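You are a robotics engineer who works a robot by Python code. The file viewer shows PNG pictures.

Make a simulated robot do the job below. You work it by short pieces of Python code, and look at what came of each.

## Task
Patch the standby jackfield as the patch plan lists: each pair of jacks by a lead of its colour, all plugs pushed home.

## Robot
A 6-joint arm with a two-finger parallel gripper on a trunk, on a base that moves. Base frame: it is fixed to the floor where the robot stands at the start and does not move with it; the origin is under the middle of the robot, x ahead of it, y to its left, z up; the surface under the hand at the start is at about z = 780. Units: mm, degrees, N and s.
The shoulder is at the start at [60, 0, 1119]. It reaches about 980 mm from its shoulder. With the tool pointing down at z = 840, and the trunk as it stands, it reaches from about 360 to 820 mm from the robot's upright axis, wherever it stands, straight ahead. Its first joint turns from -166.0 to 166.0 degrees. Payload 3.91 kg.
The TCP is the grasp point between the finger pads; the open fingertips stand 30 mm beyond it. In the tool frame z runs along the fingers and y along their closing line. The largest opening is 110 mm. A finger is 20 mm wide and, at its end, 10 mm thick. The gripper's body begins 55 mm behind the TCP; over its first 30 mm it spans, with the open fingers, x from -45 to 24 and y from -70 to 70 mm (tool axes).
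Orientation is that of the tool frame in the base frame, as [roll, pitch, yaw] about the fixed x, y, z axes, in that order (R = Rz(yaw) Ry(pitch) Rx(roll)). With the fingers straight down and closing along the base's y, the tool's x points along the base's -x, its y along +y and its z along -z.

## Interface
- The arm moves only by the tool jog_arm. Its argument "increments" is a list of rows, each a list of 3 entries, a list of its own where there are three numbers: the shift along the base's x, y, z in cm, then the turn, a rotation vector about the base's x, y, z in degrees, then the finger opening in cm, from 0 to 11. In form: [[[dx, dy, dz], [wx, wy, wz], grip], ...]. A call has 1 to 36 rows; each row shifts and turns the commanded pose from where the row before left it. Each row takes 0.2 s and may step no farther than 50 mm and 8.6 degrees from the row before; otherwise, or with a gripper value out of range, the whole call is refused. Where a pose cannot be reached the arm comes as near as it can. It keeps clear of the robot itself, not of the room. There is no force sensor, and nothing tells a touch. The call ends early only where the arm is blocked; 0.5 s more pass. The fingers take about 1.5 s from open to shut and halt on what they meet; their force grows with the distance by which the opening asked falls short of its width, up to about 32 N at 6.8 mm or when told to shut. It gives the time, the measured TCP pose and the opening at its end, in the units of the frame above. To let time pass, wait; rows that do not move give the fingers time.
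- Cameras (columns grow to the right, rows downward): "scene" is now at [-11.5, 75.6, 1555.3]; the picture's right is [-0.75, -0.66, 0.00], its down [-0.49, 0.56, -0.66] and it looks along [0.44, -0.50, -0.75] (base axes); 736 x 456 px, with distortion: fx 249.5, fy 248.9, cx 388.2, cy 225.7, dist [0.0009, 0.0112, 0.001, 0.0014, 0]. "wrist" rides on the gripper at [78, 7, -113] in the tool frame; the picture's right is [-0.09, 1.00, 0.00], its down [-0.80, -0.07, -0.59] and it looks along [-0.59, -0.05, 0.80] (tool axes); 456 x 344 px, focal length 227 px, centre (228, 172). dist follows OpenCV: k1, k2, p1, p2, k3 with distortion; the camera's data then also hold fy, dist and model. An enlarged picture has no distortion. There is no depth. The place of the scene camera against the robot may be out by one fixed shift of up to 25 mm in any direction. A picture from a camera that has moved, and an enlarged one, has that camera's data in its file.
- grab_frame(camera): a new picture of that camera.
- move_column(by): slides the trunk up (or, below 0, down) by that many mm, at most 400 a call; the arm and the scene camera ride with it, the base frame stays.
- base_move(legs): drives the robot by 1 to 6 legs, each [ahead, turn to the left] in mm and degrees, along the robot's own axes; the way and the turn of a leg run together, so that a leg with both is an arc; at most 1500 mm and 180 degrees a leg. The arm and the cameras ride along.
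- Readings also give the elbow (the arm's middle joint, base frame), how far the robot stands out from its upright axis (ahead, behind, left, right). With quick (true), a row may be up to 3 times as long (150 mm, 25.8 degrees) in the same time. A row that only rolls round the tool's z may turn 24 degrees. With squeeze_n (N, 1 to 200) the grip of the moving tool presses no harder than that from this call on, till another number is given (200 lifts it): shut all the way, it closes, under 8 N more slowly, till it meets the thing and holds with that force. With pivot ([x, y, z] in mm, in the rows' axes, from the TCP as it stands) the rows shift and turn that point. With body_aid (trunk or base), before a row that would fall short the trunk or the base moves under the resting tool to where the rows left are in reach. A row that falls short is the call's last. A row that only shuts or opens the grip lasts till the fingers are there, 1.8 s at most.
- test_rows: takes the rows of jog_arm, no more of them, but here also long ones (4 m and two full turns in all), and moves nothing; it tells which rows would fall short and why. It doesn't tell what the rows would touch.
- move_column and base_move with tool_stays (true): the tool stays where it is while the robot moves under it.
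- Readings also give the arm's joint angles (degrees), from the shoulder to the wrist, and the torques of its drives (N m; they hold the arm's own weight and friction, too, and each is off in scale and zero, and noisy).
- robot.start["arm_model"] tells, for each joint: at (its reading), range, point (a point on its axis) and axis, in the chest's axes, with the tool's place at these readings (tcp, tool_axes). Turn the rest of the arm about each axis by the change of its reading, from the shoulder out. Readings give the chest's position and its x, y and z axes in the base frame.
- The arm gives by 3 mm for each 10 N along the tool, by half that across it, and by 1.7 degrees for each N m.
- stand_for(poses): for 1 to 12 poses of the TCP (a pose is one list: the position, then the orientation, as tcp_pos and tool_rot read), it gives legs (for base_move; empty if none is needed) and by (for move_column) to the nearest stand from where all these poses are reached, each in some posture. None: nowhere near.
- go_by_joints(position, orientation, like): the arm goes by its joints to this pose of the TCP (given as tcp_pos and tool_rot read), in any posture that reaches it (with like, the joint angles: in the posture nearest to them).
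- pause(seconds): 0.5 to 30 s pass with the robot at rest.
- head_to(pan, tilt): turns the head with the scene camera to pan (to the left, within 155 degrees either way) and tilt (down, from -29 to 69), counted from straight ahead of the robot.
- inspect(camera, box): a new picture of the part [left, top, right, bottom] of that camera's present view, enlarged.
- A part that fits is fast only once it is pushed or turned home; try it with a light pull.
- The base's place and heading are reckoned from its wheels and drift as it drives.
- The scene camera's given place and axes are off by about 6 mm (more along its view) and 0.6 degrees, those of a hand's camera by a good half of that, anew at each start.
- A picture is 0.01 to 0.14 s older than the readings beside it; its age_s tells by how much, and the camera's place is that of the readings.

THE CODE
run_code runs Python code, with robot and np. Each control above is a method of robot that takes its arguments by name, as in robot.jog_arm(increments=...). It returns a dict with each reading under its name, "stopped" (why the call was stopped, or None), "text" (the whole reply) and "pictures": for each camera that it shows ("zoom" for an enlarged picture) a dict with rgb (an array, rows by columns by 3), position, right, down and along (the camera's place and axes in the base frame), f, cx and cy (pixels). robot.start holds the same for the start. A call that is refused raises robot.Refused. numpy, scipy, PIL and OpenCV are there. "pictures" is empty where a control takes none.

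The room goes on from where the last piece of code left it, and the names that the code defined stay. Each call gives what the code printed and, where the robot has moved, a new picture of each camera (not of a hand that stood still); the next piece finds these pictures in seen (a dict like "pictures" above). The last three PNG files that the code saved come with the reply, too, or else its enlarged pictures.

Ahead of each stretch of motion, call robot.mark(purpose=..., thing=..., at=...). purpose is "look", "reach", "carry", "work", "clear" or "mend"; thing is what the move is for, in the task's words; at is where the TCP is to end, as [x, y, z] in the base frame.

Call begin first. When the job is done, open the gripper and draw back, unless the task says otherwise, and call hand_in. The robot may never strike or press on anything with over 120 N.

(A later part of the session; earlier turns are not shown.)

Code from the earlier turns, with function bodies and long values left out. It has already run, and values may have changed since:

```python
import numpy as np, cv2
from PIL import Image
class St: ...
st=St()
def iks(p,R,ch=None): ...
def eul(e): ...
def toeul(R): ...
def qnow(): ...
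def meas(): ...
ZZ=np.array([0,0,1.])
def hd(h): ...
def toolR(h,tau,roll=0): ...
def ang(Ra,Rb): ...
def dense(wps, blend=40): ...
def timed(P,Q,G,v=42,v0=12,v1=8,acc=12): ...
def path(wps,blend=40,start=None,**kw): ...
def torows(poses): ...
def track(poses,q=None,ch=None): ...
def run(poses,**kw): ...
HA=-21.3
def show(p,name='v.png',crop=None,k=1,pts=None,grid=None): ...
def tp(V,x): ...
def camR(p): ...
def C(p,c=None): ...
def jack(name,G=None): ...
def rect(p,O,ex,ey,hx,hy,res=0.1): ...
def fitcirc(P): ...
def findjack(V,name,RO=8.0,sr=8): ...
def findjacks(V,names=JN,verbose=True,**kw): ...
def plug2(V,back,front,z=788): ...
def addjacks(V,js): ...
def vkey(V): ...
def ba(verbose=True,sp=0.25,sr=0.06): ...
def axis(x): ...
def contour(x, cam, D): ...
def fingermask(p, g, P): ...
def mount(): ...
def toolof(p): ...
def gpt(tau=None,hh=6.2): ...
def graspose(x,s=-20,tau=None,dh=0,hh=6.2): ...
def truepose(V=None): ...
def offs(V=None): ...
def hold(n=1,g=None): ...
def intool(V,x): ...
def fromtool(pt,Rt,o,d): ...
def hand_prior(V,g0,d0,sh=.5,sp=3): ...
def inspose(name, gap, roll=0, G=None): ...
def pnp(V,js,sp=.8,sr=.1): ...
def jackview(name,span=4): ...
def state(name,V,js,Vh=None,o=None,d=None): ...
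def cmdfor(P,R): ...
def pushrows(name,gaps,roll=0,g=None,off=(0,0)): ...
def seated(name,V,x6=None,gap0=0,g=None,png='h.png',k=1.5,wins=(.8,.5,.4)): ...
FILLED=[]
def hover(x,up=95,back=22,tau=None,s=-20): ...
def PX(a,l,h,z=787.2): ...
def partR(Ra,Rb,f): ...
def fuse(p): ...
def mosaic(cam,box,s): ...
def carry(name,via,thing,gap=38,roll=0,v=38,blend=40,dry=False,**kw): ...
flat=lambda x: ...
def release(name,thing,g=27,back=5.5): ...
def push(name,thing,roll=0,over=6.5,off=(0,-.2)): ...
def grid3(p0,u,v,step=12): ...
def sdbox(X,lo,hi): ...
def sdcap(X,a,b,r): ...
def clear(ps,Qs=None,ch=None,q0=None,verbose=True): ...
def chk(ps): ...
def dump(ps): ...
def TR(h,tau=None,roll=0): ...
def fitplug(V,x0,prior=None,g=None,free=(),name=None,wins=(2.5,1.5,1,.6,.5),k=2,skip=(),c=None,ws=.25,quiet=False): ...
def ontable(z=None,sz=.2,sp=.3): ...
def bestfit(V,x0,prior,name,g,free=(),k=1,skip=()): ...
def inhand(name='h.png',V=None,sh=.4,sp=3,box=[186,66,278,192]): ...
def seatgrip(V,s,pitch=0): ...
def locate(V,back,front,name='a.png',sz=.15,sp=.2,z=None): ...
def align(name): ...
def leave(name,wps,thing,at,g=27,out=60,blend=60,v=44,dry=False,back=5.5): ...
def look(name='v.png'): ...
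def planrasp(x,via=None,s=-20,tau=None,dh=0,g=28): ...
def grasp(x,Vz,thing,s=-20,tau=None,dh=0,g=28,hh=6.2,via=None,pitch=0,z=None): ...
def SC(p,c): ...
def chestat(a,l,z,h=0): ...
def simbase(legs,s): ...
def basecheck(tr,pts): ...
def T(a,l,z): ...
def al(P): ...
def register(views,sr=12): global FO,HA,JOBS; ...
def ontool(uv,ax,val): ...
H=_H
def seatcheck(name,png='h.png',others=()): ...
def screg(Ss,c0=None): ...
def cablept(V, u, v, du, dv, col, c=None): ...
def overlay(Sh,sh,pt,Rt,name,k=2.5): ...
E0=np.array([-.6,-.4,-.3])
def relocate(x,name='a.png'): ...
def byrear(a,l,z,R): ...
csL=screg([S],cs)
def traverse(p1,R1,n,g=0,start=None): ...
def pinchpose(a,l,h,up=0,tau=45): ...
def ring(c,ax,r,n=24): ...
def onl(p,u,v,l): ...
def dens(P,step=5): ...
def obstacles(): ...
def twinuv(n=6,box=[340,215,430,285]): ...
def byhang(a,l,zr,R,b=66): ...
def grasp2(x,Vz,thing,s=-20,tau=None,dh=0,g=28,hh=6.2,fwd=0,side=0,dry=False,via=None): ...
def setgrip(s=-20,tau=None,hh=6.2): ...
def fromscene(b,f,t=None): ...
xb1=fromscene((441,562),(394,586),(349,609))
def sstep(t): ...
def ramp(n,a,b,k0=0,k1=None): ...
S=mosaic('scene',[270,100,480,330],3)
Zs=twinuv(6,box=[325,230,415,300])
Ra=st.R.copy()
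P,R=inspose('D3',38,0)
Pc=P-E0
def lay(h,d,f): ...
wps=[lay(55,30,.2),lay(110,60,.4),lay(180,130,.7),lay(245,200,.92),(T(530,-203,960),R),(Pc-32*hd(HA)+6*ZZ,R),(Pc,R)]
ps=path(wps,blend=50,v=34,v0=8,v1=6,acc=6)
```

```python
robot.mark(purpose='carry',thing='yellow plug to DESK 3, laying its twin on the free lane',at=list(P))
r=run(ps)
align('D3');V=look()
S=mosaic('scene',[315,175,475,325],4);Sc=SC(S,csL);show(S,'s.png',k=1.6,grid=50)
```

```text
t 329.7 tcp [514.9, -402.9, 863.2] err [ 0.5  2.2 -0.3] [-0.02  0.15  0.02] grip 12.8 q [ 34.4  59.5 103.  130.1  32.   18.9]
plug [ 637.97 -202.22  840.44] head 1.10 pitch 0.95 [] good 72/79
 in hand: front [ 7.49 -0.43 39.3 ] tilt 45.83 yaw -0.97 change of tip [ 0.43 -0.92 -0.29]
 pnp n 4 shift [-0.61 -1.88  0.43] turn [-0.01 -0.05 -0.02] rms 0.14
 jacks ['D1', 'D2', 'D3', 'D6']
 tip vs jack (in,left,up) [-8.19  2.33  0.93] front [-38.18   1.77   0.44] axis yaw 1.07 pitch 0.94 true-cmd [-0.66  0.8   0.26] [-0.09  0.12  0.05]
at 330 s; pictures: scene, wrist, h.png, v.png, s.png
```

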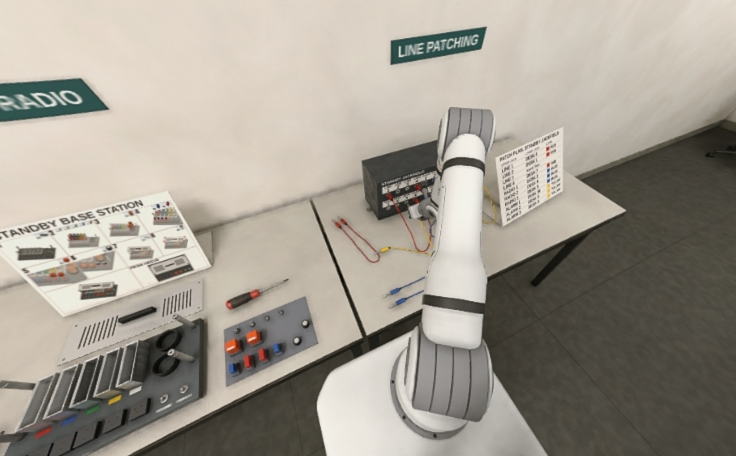

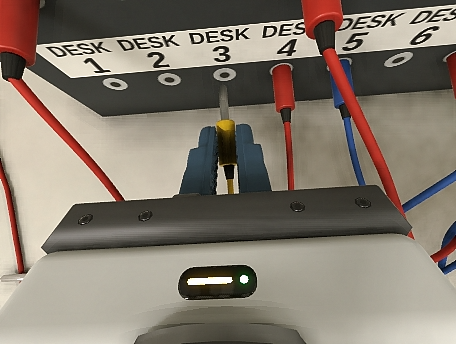

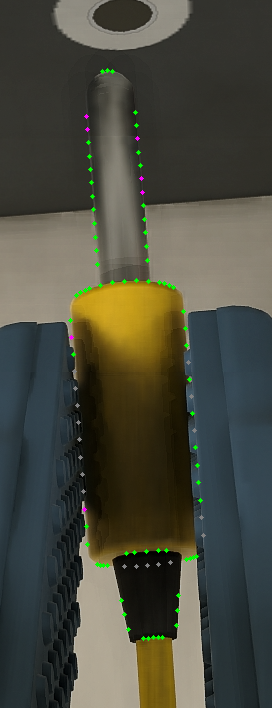

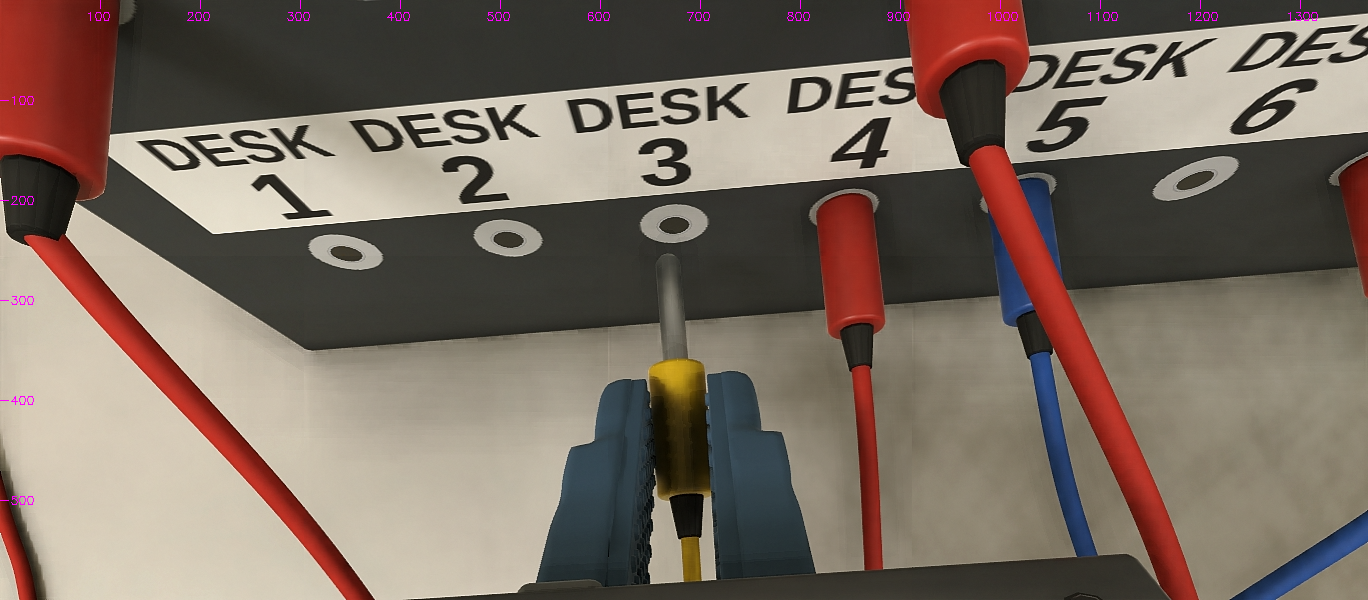

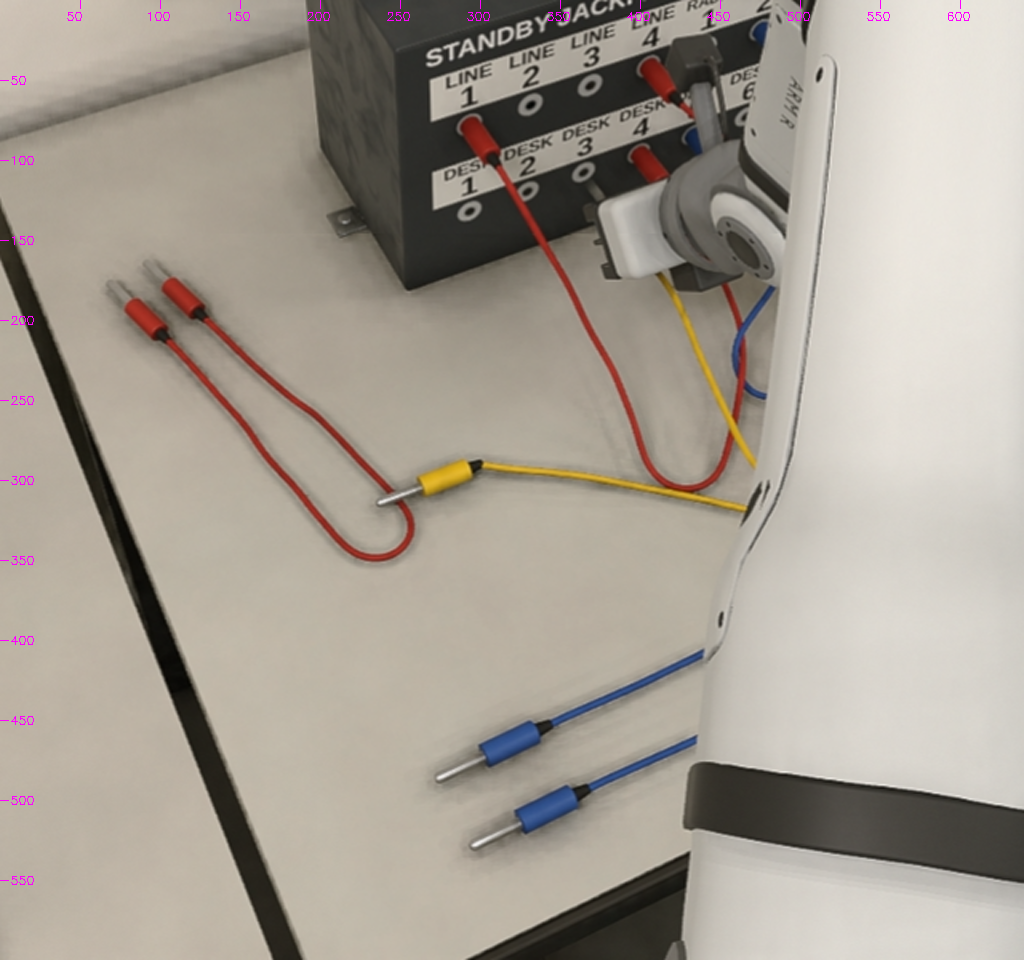

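```python
V=push('D3','push yellow plug into DESK 3',over=8.5)
show(V,'v.png',k=0.6,grid=200)
S=mosaic('scene',[345,205,455,285],6);Sc=SC(S,csL);show(S,'s.png',k=1.6,grid=50)
```

```text
t 331.9 tcp [550.8, -418.2, 864.0] err [-7.3  4.4  0.6] [ 0.06  0.61 -0.11] grip 12.7 q [ 31.4  61.4  95.8 126.9  26.1  26.7]
 pnp n 5 shift [-0.36 -1.6   0.3 ] turn [-0.01  0.11 -0.13] rms 0.06
plug [ 675.97 -205.6   840.38] head -0.39 pitch 0.39 [] good 52/53
  D3 GAP -0.43 by hand -0.54 ['D1', 'D2', 'D6', 'U2', 'U3'] true-cmd [-8.37  1.12  0.46] torques [-6.09, -27.29, 0.29, -12.56, 0.64, 3.0, 0.08]
at 332 s; pictures: scene, wrist, h.png, v.png, s.png
```

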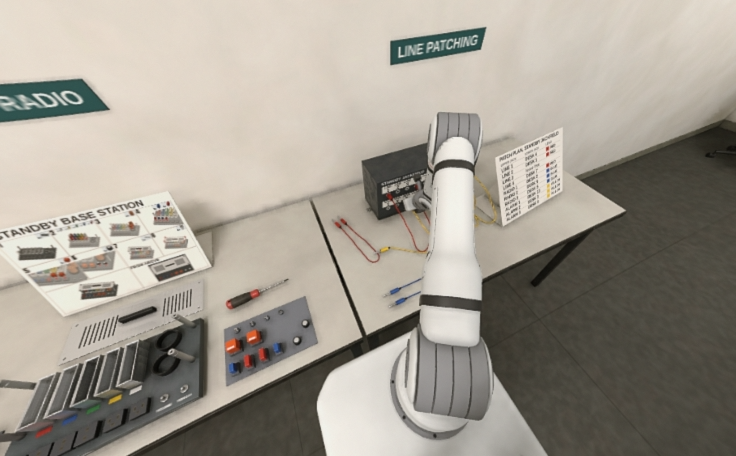

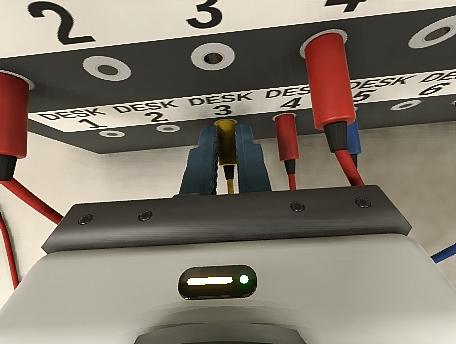

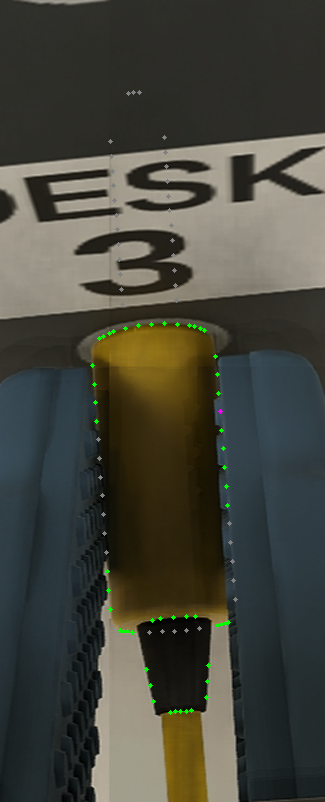

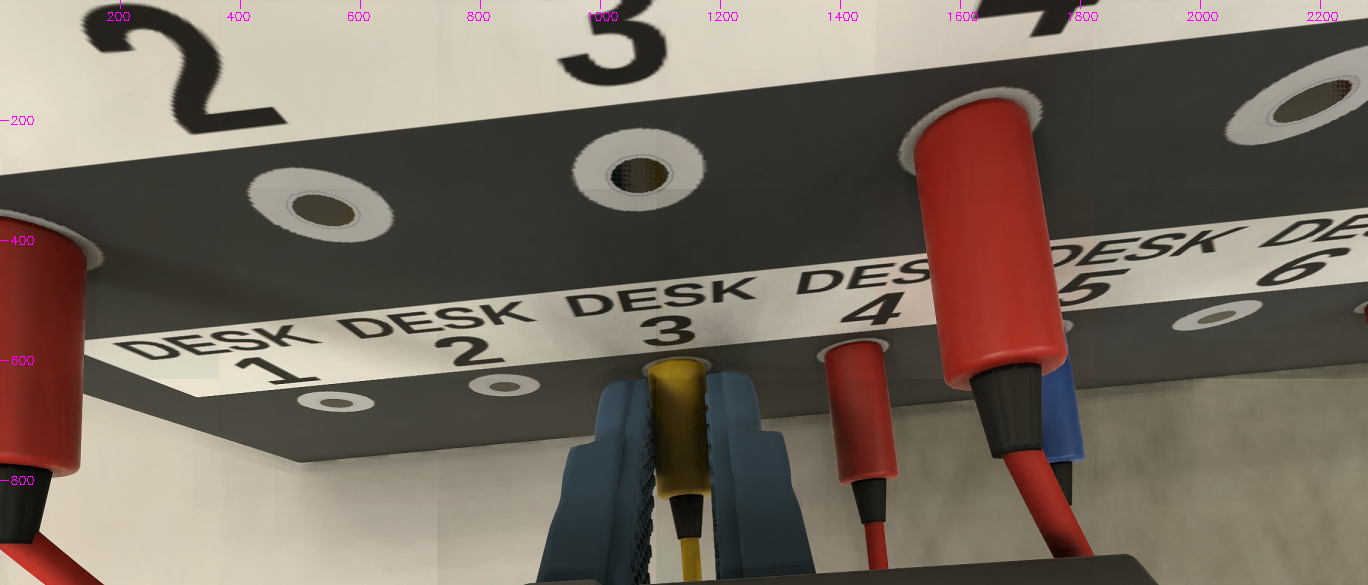

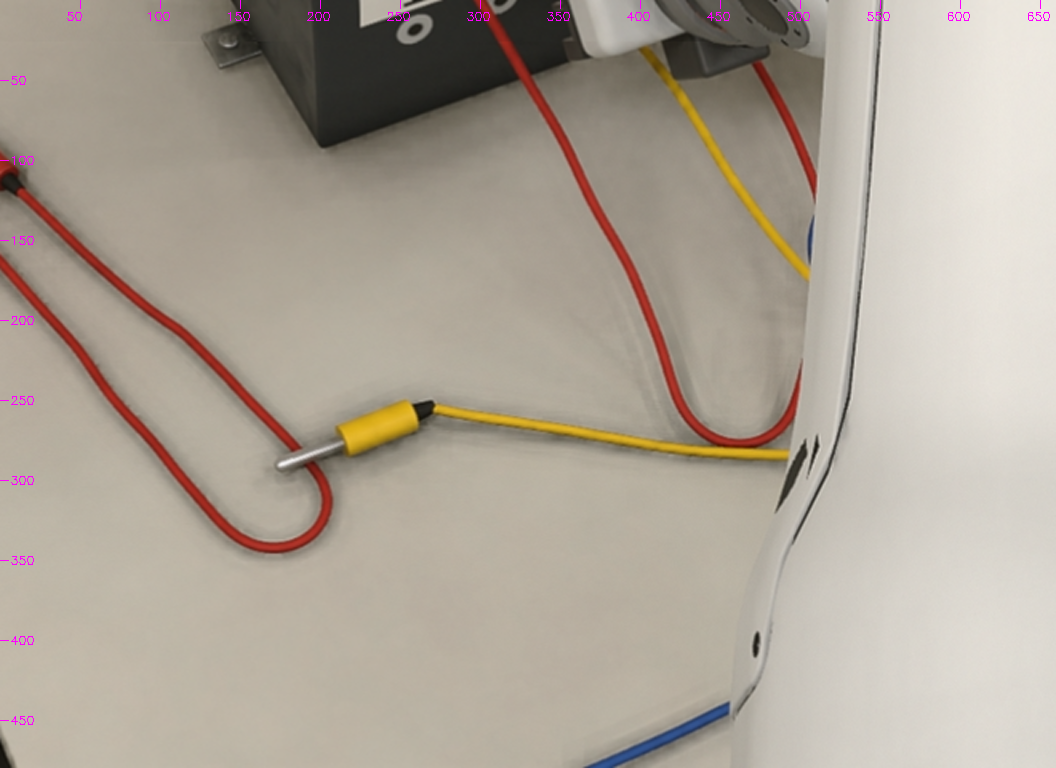

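```python
FILLED.append('D3')
x=fromscene((260,259),(215,275),(174,291))
Ph,Rh=hover(x,up=70,back=20)
wps=[(T(530,-150,945),TR(35,43),26),(Ph,Rh,26)]
ps=leave('D3',wps,'',Ph,g=25,back=8,out=55,dry=True,blend=70,v=48)
Hs=(H.o.copy(),H.d.copy(),H.g.copy());setgrip(-20.5,45)
for roll in (-10,-15,-20,-25):
    pp=[(*inspose('U9',gp,roll),g_) for gp,g_ in ((60,13),(38,13),(0,13),(0,22))]
    Qs,E=track(path(pp[:1]));Q2,_=track(pp,Qs[-1]);print(roll,np.round(Q2[0]),np.round(Q2[-1]));clear(pp,Q2)
H.o,H.d,H.g=Hs
```

```text
[521.7 -14.8 786.9] 88.9
rows 18 ikerr 0.00 inlim True min|q6| 27 maxdq [ 2.  3.  4. 11.  3.  2.] qend [32. 61. 92. 43. 62. 26.]
 clear: ['plugs/finger -8@0', 'box/finger 4@1', 'plugs/body 8@0', 'box/cam 31@0']
 clear: ['plugs/finger 13@0', 'box/finger 25@0', 'plugs/body 35@0']
0 [ 644. -206.  863.] [ 501. -204. 1010.] [ 32.  62.  96. 127.  27.  26.]
1 [ 644. -206.  863.] [ 501. -204. 1010.] [ 32.  62.  96. 127.  27.  26.]
2 [ 637. -206.  870.] [ 494. -204. 1016.] [ 32.  61.  97. 127.  27.  26.]
3 [ 623. -206.  884.] [ 480. -204. 1031.] [ 33.  58. 101. 127.  28.  25.]
4 [ 603. -199.  901.] [ 460. -208. 1048.] [ 35.  55. 104. 120.  30.  27.]
5 [ 580. -187.  917.] [ 441. -214. 1064.] [ 36.  52. 107. 109.  33.  29.]
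6 [ 564. -175.  926.] [ 430. -221. 1074.] [ 38.  50. 109.  99.  36.  31.]
7 [ 549. -163.  934.] [ 423. -226. 1083.] [ 39.  49. 110.  90.  39.  32.]
8 [ 537. -152.  938.] [ 421. -230. 1087.] [ 39.  49. 109.  82.  42.  33.]
9 [ 530. -140.  935.] [ 425. -234. 1085.] [ 39.  49. 108.  75.  45.  33.]
10 [ 528. -128.  927.] [ 436. -236. 1076.] [ 39.  51. 106.  69.  48.  32.]
11 [ 526. -117.  918.] [ 449. -236. 1066.] [ 38.  53. 103.  63.  51.  31.]
12 [ 525. -105.  909.] [ 464. -235. 1056.] [ 37.  55. 101.  58.  53.  30.]
13 [524. -94. 899.] [ 480. -231. 1046.] [35. 57. 98. 53. 56. 29.]
14 [522. -83. 891.] [ 496. -225. 1037.] [34. 59. 96. 49. 59. 28.]
15 [521. -76. 885.] [ 508. -220. 1030.] [33. 60. 94. 46. 60. 27.]
16 [521. -71. 881.] [ 515. -216. 1026.] [32. 61. 93. 44. 61. 26.]
17 [521. -69. 879.] [ 518. -214. 1024.] [32. 61. 92. 43. 62. 26.]
-10 [52. 64. 73. 78. 30. 56.] [48. 69. 61. 68. 29. 71.]
 clear: ['box/finger 7@2', 'plugs/finger 9@3', 'card/body 10@0', 'card/wrist 35@2']
-15 [51. 63. 76. 87. 26. 45.] [47. 68. 64. 76. 25. 61.]
 clear: ['box/finger 7@2', 'plugs/finger 8@3', 'card/body 15@0', 'card/wrist 45@2']
-20 [51. 62. 79. 99. 24. 30.] [47. 67. 67. 86. 21. 47.]
 clear: ['plugs/finger 7@3', 'box/finger 7@3', 'card/body 20@0']
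-25 [ 50.  61.  81. 113.  22.  14.] [ 46.  66.  70. 101.  18.  29.]
 clear: ['plugs/finger 5@3', 'box/finger 7@3', 'card/body 25@0', 'plugs/body 40@2']
at 332 s; pictures: none, as the robot has not moved
```

```python
leave('D3',wps,'second plug of the yellow lead in DESK 3',graspose(x)[0],g=25,back=8,out=55,blend=70,v=48)
V=look()
```

```text
rows 18 ikerr 0.00 inlim True min|q6| 27 maxdq [ 2.  3.  4. 11.  3.  2.] qend [32. 61. 92. 43. 62. 26.]
 clear: ['plugs/finger -8@0', 'box/finger 4@1', 'plugs/body 8@0', 'box/cam 31@0']
 clear: ['plugs/finger 13@0', 'box/finger 25@0', 'plugs/body 35@0']
t 336.0 tcp [482.4, -246.2, 879.8] err [-0.9  1.7  0.1] [ 0.28 -0.11  0.01] grip 24.5 q [31.7 61.  93.  43.7 61.8 25.2]
at 336 s; pictures: scene, wrist, v.png
```

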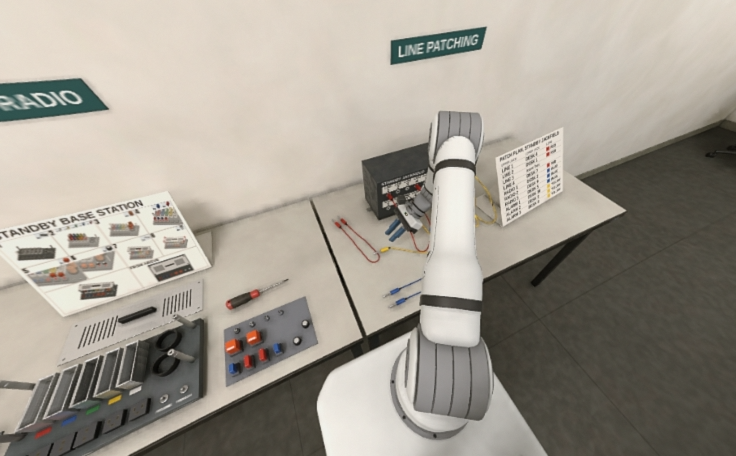

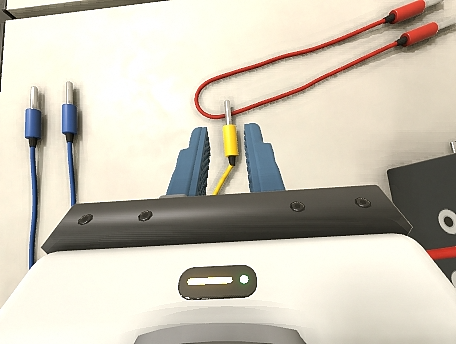

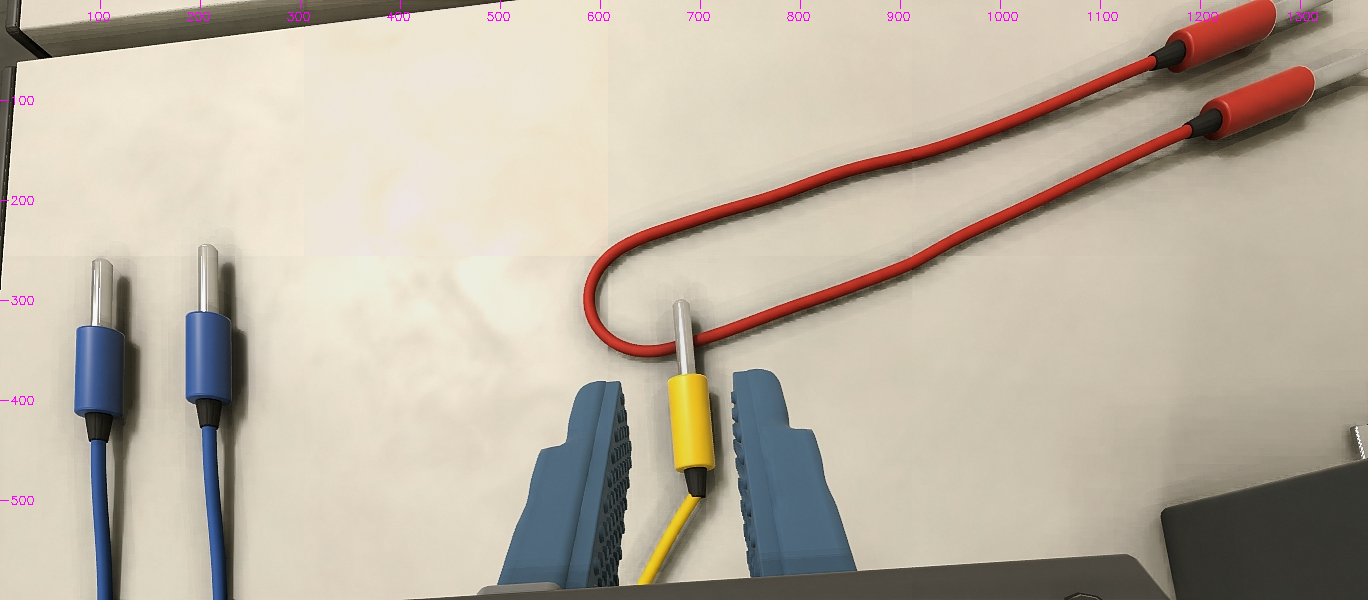

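```python
x,Vz=locate(V,(695,465),(688,376))
grasp(x,Vz,'second plug of the yellow lead in DESK 3',s=-20.5,g=25,pitch=0.4)
```

```text
plug [520.02 -12.09 786.92] head 90.15 pitch 0.15 [] good 87/91
rows 5 ikerr 0.00 inlim True min|q6| 58 maxdq [1. 3. 1. 1. 1. 1.] qend [30. 69. 89. 46. 58. 22.]
 clear: ['table/body 37@4']
t 337.8 tcp [491.7, -229.4, 809.8] err [ 0.2 -0.1  0.2] [-0.02 -0.02  0.1 ] grip 12.6 q [29.7 69.3 89.2 45.9 58.  21.6]
plug [521.58 -12.45 787.18] head 90.40 pitch 0.49 [29.71] good 76/83
 in hand [10.59 -0.12 40.86] [ 0.72 -0.    0.7 ] grip point [-4.08 -0.1  26.54] plug z 787.6 ls 29.71
at 338 s; pictures: scene, wrist, a.png, h.png
```

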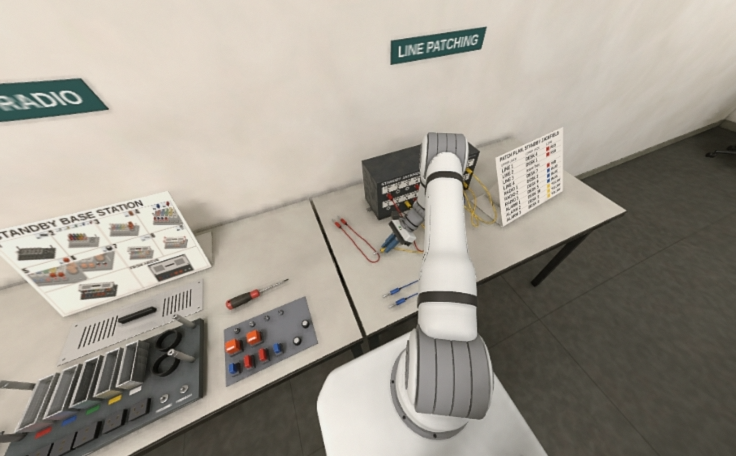

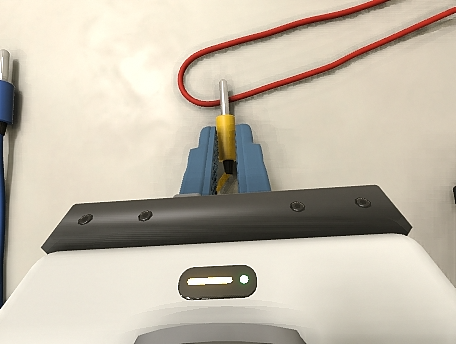

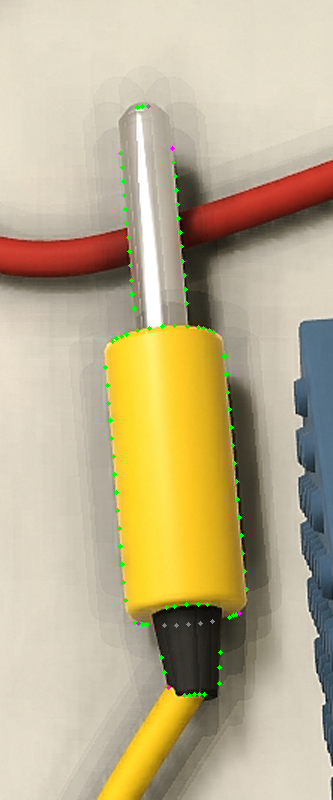

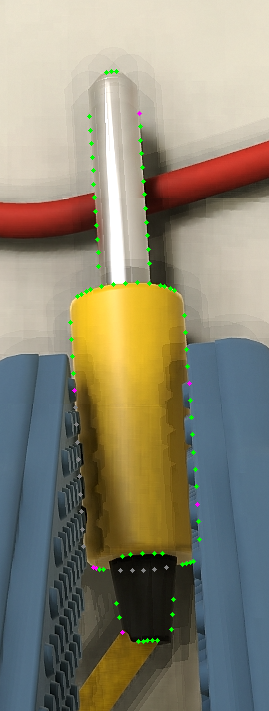

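```python
roll=-17
P,R=inspose('U9',38,roll)
via=[(st.p+55*ZZ-8*hd(HA),st.R),(T(470,-120,965),partR(st.R,R,.4)),(T(490,-400,985),partR(st.R,R,.92)),(T(535,-455,962),R)]
ps=carry('U9',via,'',roll=roll,dry=True,blend=70,v=44)
```

```text
rows 19 ikerr 0.00 inlim True min|q6| 24 maxdq [3. 5. 8. 5. 3. 5.] qend [50. 63. 74. 87. 24. 45.]
 clear: ['card/body 18@16', 'plugs/finger 24@18']
[520.15  17.61 797.44] [ 520.59 -193.18  964.13] [30. 68. 90. 46. 58. 22.]
[517.13  17.46 818.35] [ 517.27 -193.3   985.08] [30. 65. 92. 45. 59. 22.]
[514.88   7.87 845.49] [ 496.34 -200.11 1014.66] [32. 60. 98. 48. 57. 22.]
[513.25  -7.67 873.92] [ 466.67 -208.47 1046.32] [ 34.  55. 103.  52.  54.  22.]
[512.79 -24.41 892.99] [ 438.92 -214.49 1068.01] [ 37.  51. 108.  57.  51.  21.]
[512.07 -42.46 912.09] [ 412.42 -218.49 1089.  ] [ 39.  47. 113.  62.  49.  20.]
[513.39 -67.62 927.74] [ 389.86 -226.5  1105.82] [ 41.  44. 115.  67.  46.  20.]
[ 517.59 -102.17  938.57] [ 372.45 -241.07 1117.05] [ 44.  43. 116.  71.  45.  20.]
[ 524.6  -146.11  944.51] [ 360.49 -262.52 1122.65] [ 47.  42. 115.  74.  43.  20.]
[ 532.72 -195.09  947.74] [ 352.72 -287.13 1124.79] [ 50.  43. 112.  77.  42.  22.]
[ 539.96 -244.63  951.18] [ 347.2  -310.59 1126.41] [ 52.  44. 110.  81.  40.  23.]
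[ 546.26 -294.62  954.82] [ 344.03 -333.18 1127.54] [ 54.  45. 106.  84.  38.  24.]
[ 552.96 -344.72  957.7 ] [ 344.78 -355.35 1127.31] [ 55.  47. 103.  88.  35.  26.]
[ 565.64 -392.85  955.88] [ 355.05 -377.52 1122.11] [55. 49. 97. 91. 32. 28.]
[ 588.38 -432.87  947.04] [ 377.95 -397.17 1110.31] [55. 53. 91. 93. 29. 31.]
[ 619.85 -456.77  933.25] [ 410.25 -410.06 1094.81] [53. 58. 83. 93. 26. 36.]
[ 645.57 -462.52  922.32] [ 436.22 -413.46 1083.5 ] [51. 61. 78. 91. 25. 40.]
[ 662.49 -462.67  919.08] [ 453.13 -413.6  1080.26] [50. 63. 75. 88. 24. 44.]
[ 668.24 -462.66  918.62] [ 458.88 -413.6  1079.8 ] [50. 63. 74. 87. 24. 45.]
at 338 s; pictures: none, as the robot has not moved
```

```python
carry('U9',via,'yellow plug to ALARM 2',roll=roll,blend=70,v=44)
align('U9');V=look()
S=mosaic('scene',[350,150,560,330],4);Sc=SC(S,csL);show(S,'s.png',k=1.2,grid=100)
```

```text
rows 19 ikerr 0.00 inlim True min|q6| 24 maxdq [3. 5. 8. 5. 3. 5.] qend [50. 63. 74. 87. 24. 45.]
 clear: ['card/body 18@16', 'plugs/finger 24@18']
t 342.0 tcp [424.5, -639.6, 940.1] err [ 0.6 -0.2  0.1] [ 0.23 -0.3  -0.02] grip 12.5 q [49.5 63.1 74.  87.3 23.7 45.4]
plug [ 639.2  -461.03  918.57] head 0.50 pitch 1.02 [] good 67/73
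 in hand: front [10.69 -0.23 40.89] tilt 46.81 yaw -0.39 change of tip [ 0.5  -0.29 -0.38]
 pnp n 1 shift [ 0.08 -1.06  0.33] turn [0.   0.02 0.01] rms 0.01
 jacks ['U9']
 tip vs jack (in,left,up) [-6.53  1.36  1.13] front [-36.52   1.14   0.6 ] axis yaw 0.43 pitch 1.02 true-cmd [0.96 0.46 0.29] [ 0.34 -0.06 -0.23]
at 342 s; pictures: scene, wrist, h.png, v.png, s.png
```

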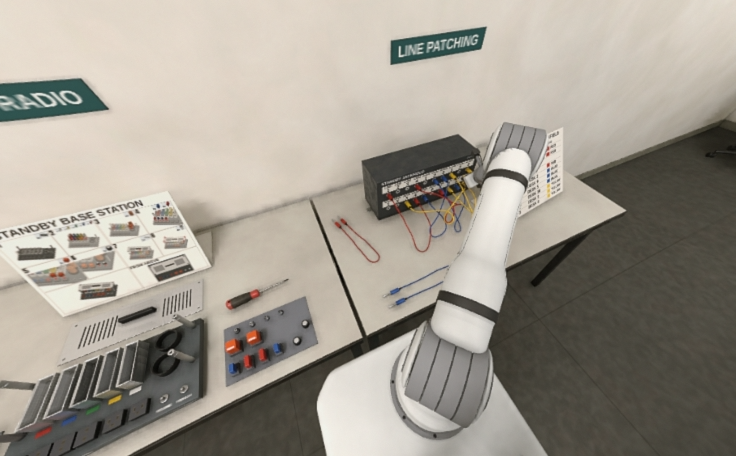

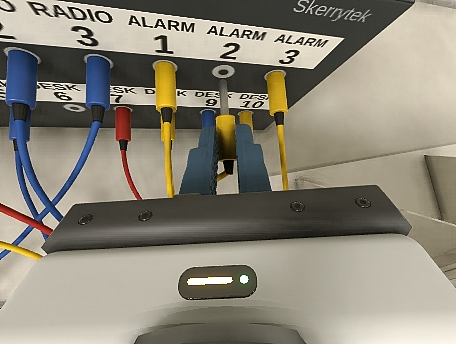

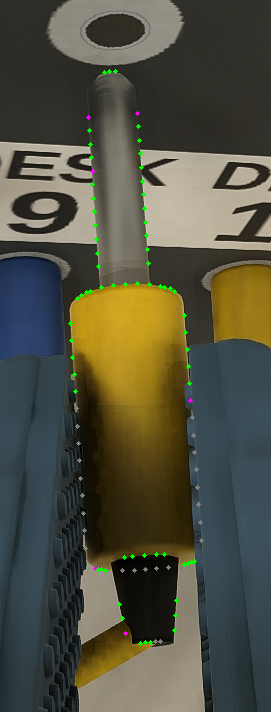

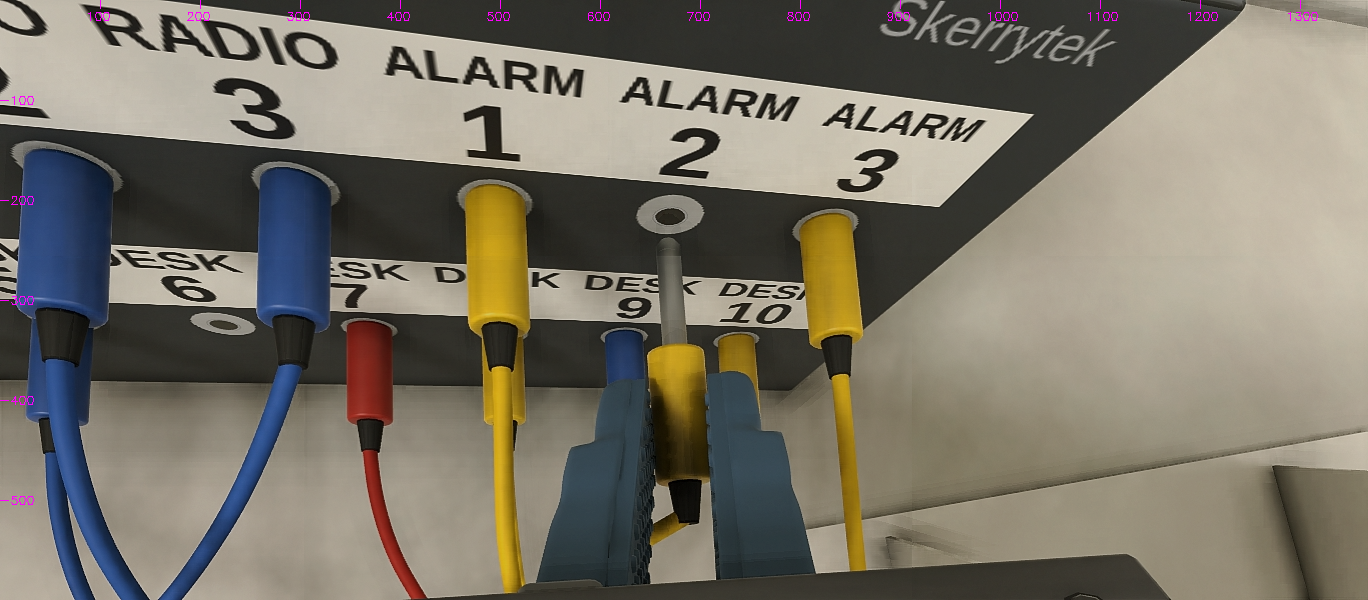

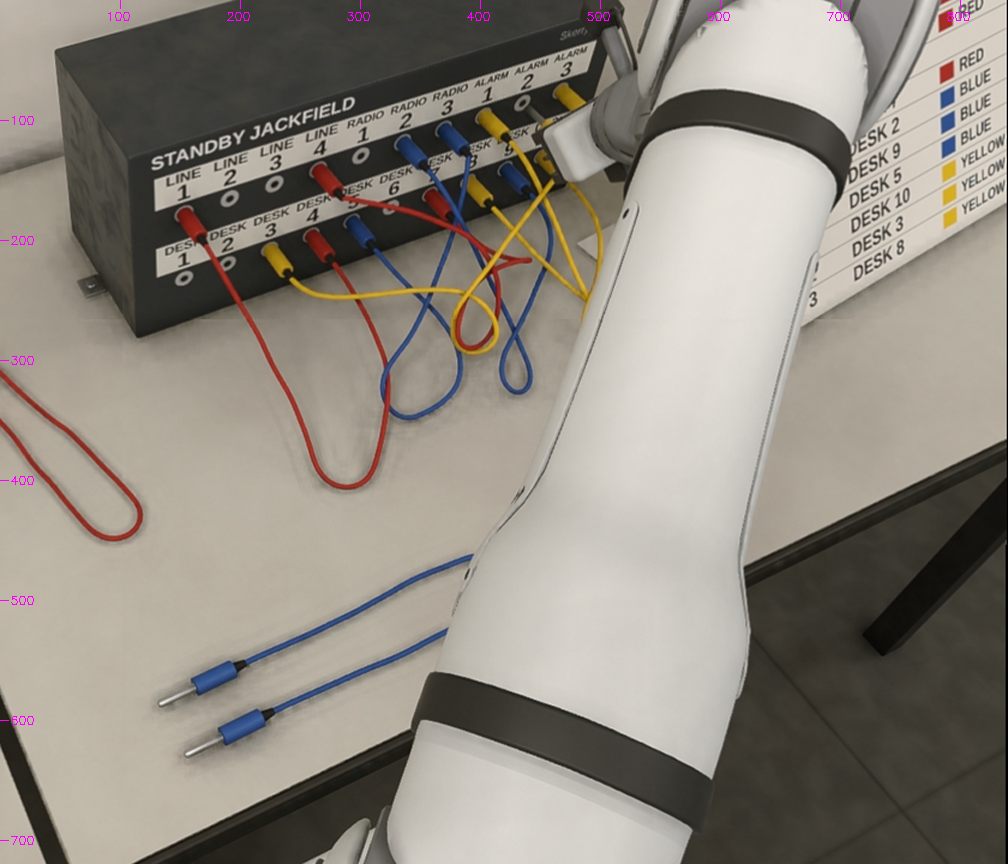

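```python
V=push('U9','push yellow plug into ALARM 2',roll=roll,over=8.5)
for n in ('U7','U8','U10'): seated(n,V,None,gap0=-.5,png=None)
show(V,'v.png',k=0.6,grid=200)
S=mosaic('scene',[315,165,475,325],4);Sc=SC(S,csL);show(S,'s.png',k=1.6,grid=50)
```

```text
t 344.3 tcp [461.0, -651.9, 940.0] err [-5.2  4.   0.2] [-0.06  0.15 -0.42] grip 12.5 q [46.6 66.4 66.1 75.2 21.  60.1]
 pnp n 1 shift [-0.95 -0.81 -0.52] turn [-0.02  0.02 -0.01] rms 0.00
plug [ 676.5  -462.79  918.04] head 0.00 pitch 0.45 [] good 43/44
  U9 GAP -0.69 by hand -0.76 ['D6'] true-cmd [-6.66  1.05 -0.11] torques [-8.54, -29.1, 0.34, -12.15, 0.94, 0.9, 0.05]
plug [ 677.16 -376.97  918.28] head -1.34 pitch -0.43 [] good 30/58
  U7 gap -1.44 left/up [ 0.41 -0.04]
plug [ 677.07 -419.85  918.24] head 1.10 pitch -1.17 [] good 32/56
  U8 gap -1.30 left/up [ 0.45 -0.07]
plug [ 677.31 -506.29  918.23] head -2.17 pitch -0.29 [] good 39/61
  U10 gap -1.45 left/up [-0.13 -0.09]
at 344 s; pictures: scene, wrist, h.png, v.png, s.png
```

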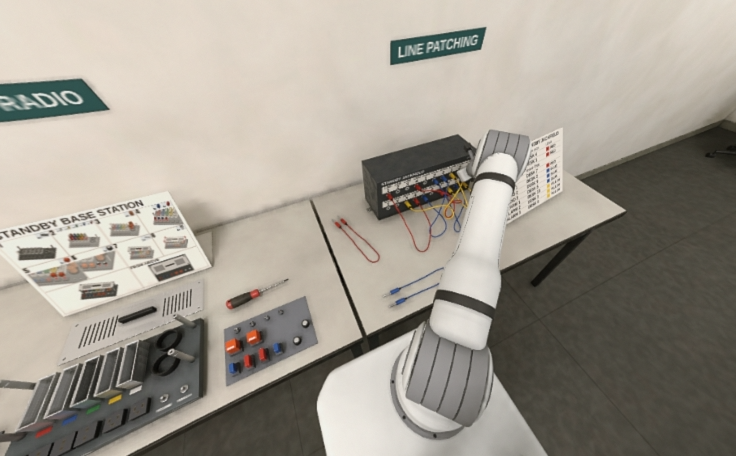

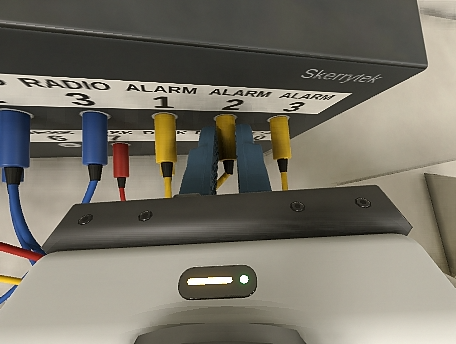

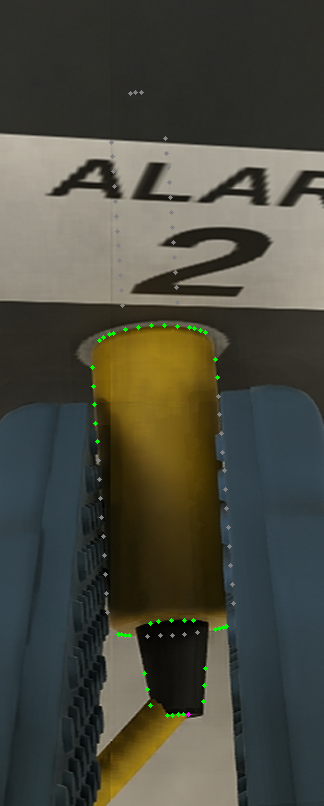

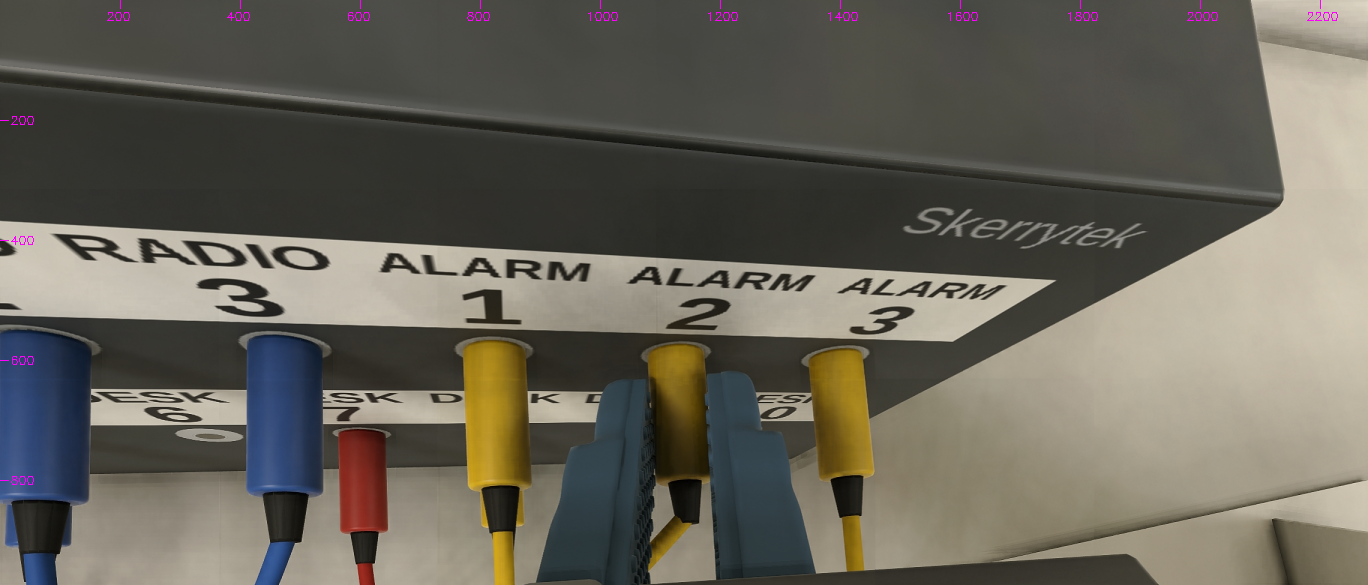

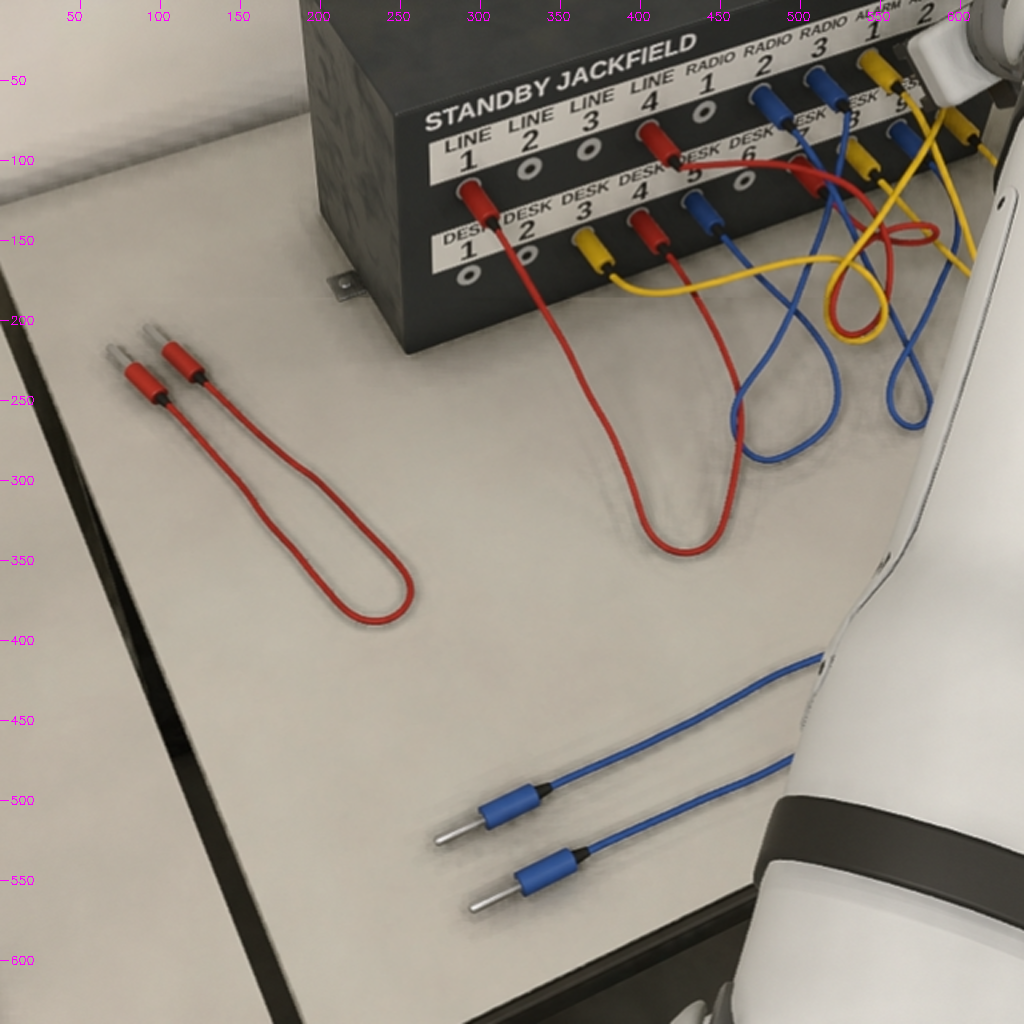

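```python
seated('U9',V,None,gap0=-1.4,g=st.r['grip_width'],png=None)
FILLED.append('U9')
x=xb1.copy()
Ph,Rh=hover(x,up=70,back=20)
wps=[(T(520,-390,985),partR(st.R,TR(15,44),.9),26),(T(400,-160,950),TR(60,45),26),(Ph,Rh,26)]
ps=leave('U9',wps,'',Ph,g=22,back=6.7,out=50,dry=True,blend=80,v=49)
```

```text
plug [ 677.36 -463.94  918.45] head -3.11 pitch -0.34 [] good 40/52
  U9 gap -1.54 left/up [-0.71  0.13]
rows 19 ikerr 0.00 inlim True min|q6| 21 maxdq [3. 4. 5. 4. 7. 6.] qend [ 39.  53. 122.  44.  48.   5.]
 clear: ['plugs/finger -7@0', 'box/finger 8@0', 'card/body 25@0']
 clear: ['plugs/finger 12@0', 'card/body 25@0', 'box/finger 29@0']
0 [ 641. -457.  939.] [ 500. -412. 1082.] [47. 67. 66. 75. 21. 60.]
1 [ 641. -457.  939.] [ 500. -412. 1082.] [47. 67. 66. 75. 21. 60.]
2 [ 634. -455.  946.] [ 494. -410. 1088.] [47. 65. 68. 77. 21. 58.]
3 [ 620. -450.  960.] [ 480. -406. 1102.] [48. 62. 72. 79. 22. 55.]
4 [ 594. -436.  970.] [ 452. -407. 1115.] [50. 59. 77. 77. 27. 55.]
5 [ 559. -414.  979.] [ 417. -410. 1128.] [52. 55. 83. 73. 34. 55.]
6 [ 528. -385.  981.] [ 388. -408. 1129.] [54. 53. 87. 69. 41. 54.]
7 [ 501. -350.  978.] [ 367. -397. 1126.] [55. 51. 92. 66. 47. 50.]
8 [ 479. -312.  973.] [ 354. -379. 1121.] [55. 50. 97. 64. 50. 44.]
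9 [ 459. -273.  967.] [ 344. -358. 1114.] [ 55.  48. 102.  62.  52.  38.]
10 [ 439. -234.  961.] [ 336. -335. 1108.] [ 54.  47. 106.  59.  54.  32.]
11 [ 419. -196.  954.] [ 332. -311. 1100.] [ 53.  47. 111.  56.  55.  27.]
12 [ 402. -160.  944.] [ 331. -286. 1089.] [ 51.  47. 114.  53.  55.  22.]
13 [ 387. -126.  931.] [ 334. -261. 1076.] [ 49.  47. 117.  50.  54.  17.]
14 [374. -94. 915.] [ 340. -235. 1060.] [ 46.  49. 119.  48.  53.  13.]
15 [364. -66. 900.] [ 347. -210. 1045.] [ 43.  51. 120.  46.  51.   9.]
16 [356. -45. 889.] [ 352. -190. 1034.] [ 41.  52. 121.  45.  50.   7.]
17 [351. -32. 882.] [ 355. -177. 1027.] [ 39.  53. 122.  45.  49.   5.]
18 [349. -27. 879.] [ 356. -172. 1024.] [ 39.  53. 122.  44.  48.   5.]
at 344 s; pictures: none, as the robot has not moved
```

```python
leave('U9',wps,'first plug of the last blue lead',graspose(x)[0],g=22,back=6.7,out=50,blend=80,v=49)
V=look()
```

```text
rows 19 ikerr 0.00 inlim True min|q6| 21 maxdq [3. 4. 5. 4. 7. 6.] qend [ 39.  53. 122.  44.  48.   5.]
 clear: ['plugs/finger -7@0', 'box/finger 8@0', 'card/body 25@0']
 clear: ['plugs/finger 12@0', 'card/body 25@0', 'box/finger 29@0']
t 349.0 tcp [338.2, -146.0, 882.0] err [1.3 2.3 2.3] [-0.07  0.1   0.38] grip 25.4 q [ 38.5  52.7 122.8  44.6  48.1   4.5]
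at 349 s; pictures: scene, wrist, v.png
```

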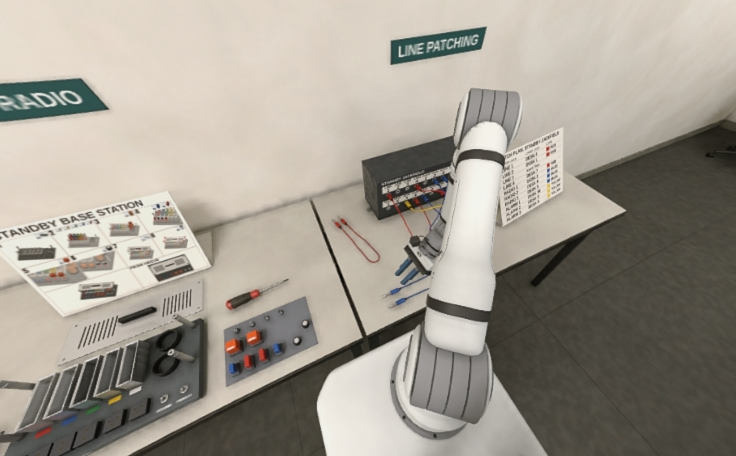

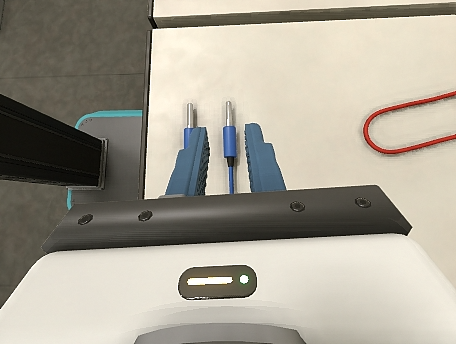

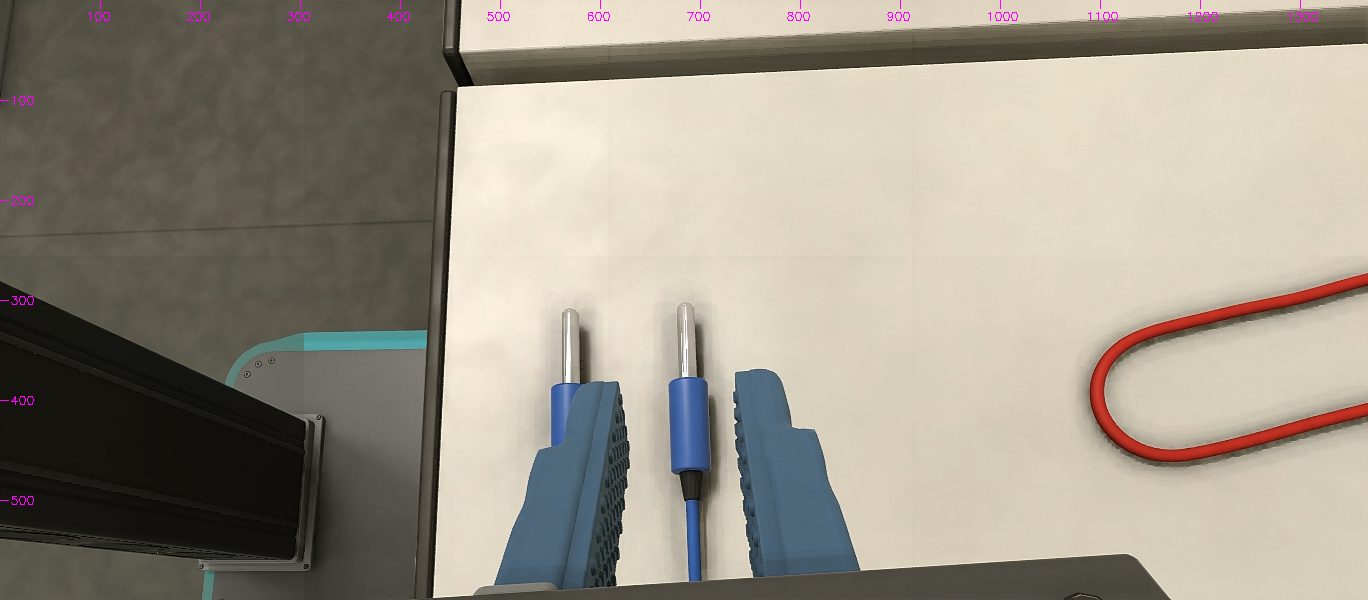

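```python
x,Vz=locate(V,(691,469),(688,378))
grasp(x,Vz,'first plug of the last blue lead',s=-20.5,g=26)
```

```text
plug [345.81  30.24 786.92] head 91.55 pitch 0.17 [] good 91/92
rows 5 ikerr 0.00 inlim True min|q6| 43 maxdq [1. 3. 1. 3. 2. 3.] qend [ 38.  63. 120.  53.  43.  -3.]
 clear: ['table/body 36@4']
t 351.0 tcp [343.2, -128.2, 810.0] err [1.4 1.5 1.1] [-0.01 -0.06 -0.24] grip 12.0 q [ 37.1  63.2 119.9  53.7  43.2  -3.5]
plug [345.99  30.74 786.7 ] head 90.38 pitch 0.06 [29.72] good 70/70
 in hand [ 9.56  0.31 41.3 ] [0.71 0.02 0.71] grip point [-4.93 -0.01 26.81] plug z 787.1 ls 29.72
at 351 s; pictures: scene, wrist, a.png, h.png
```

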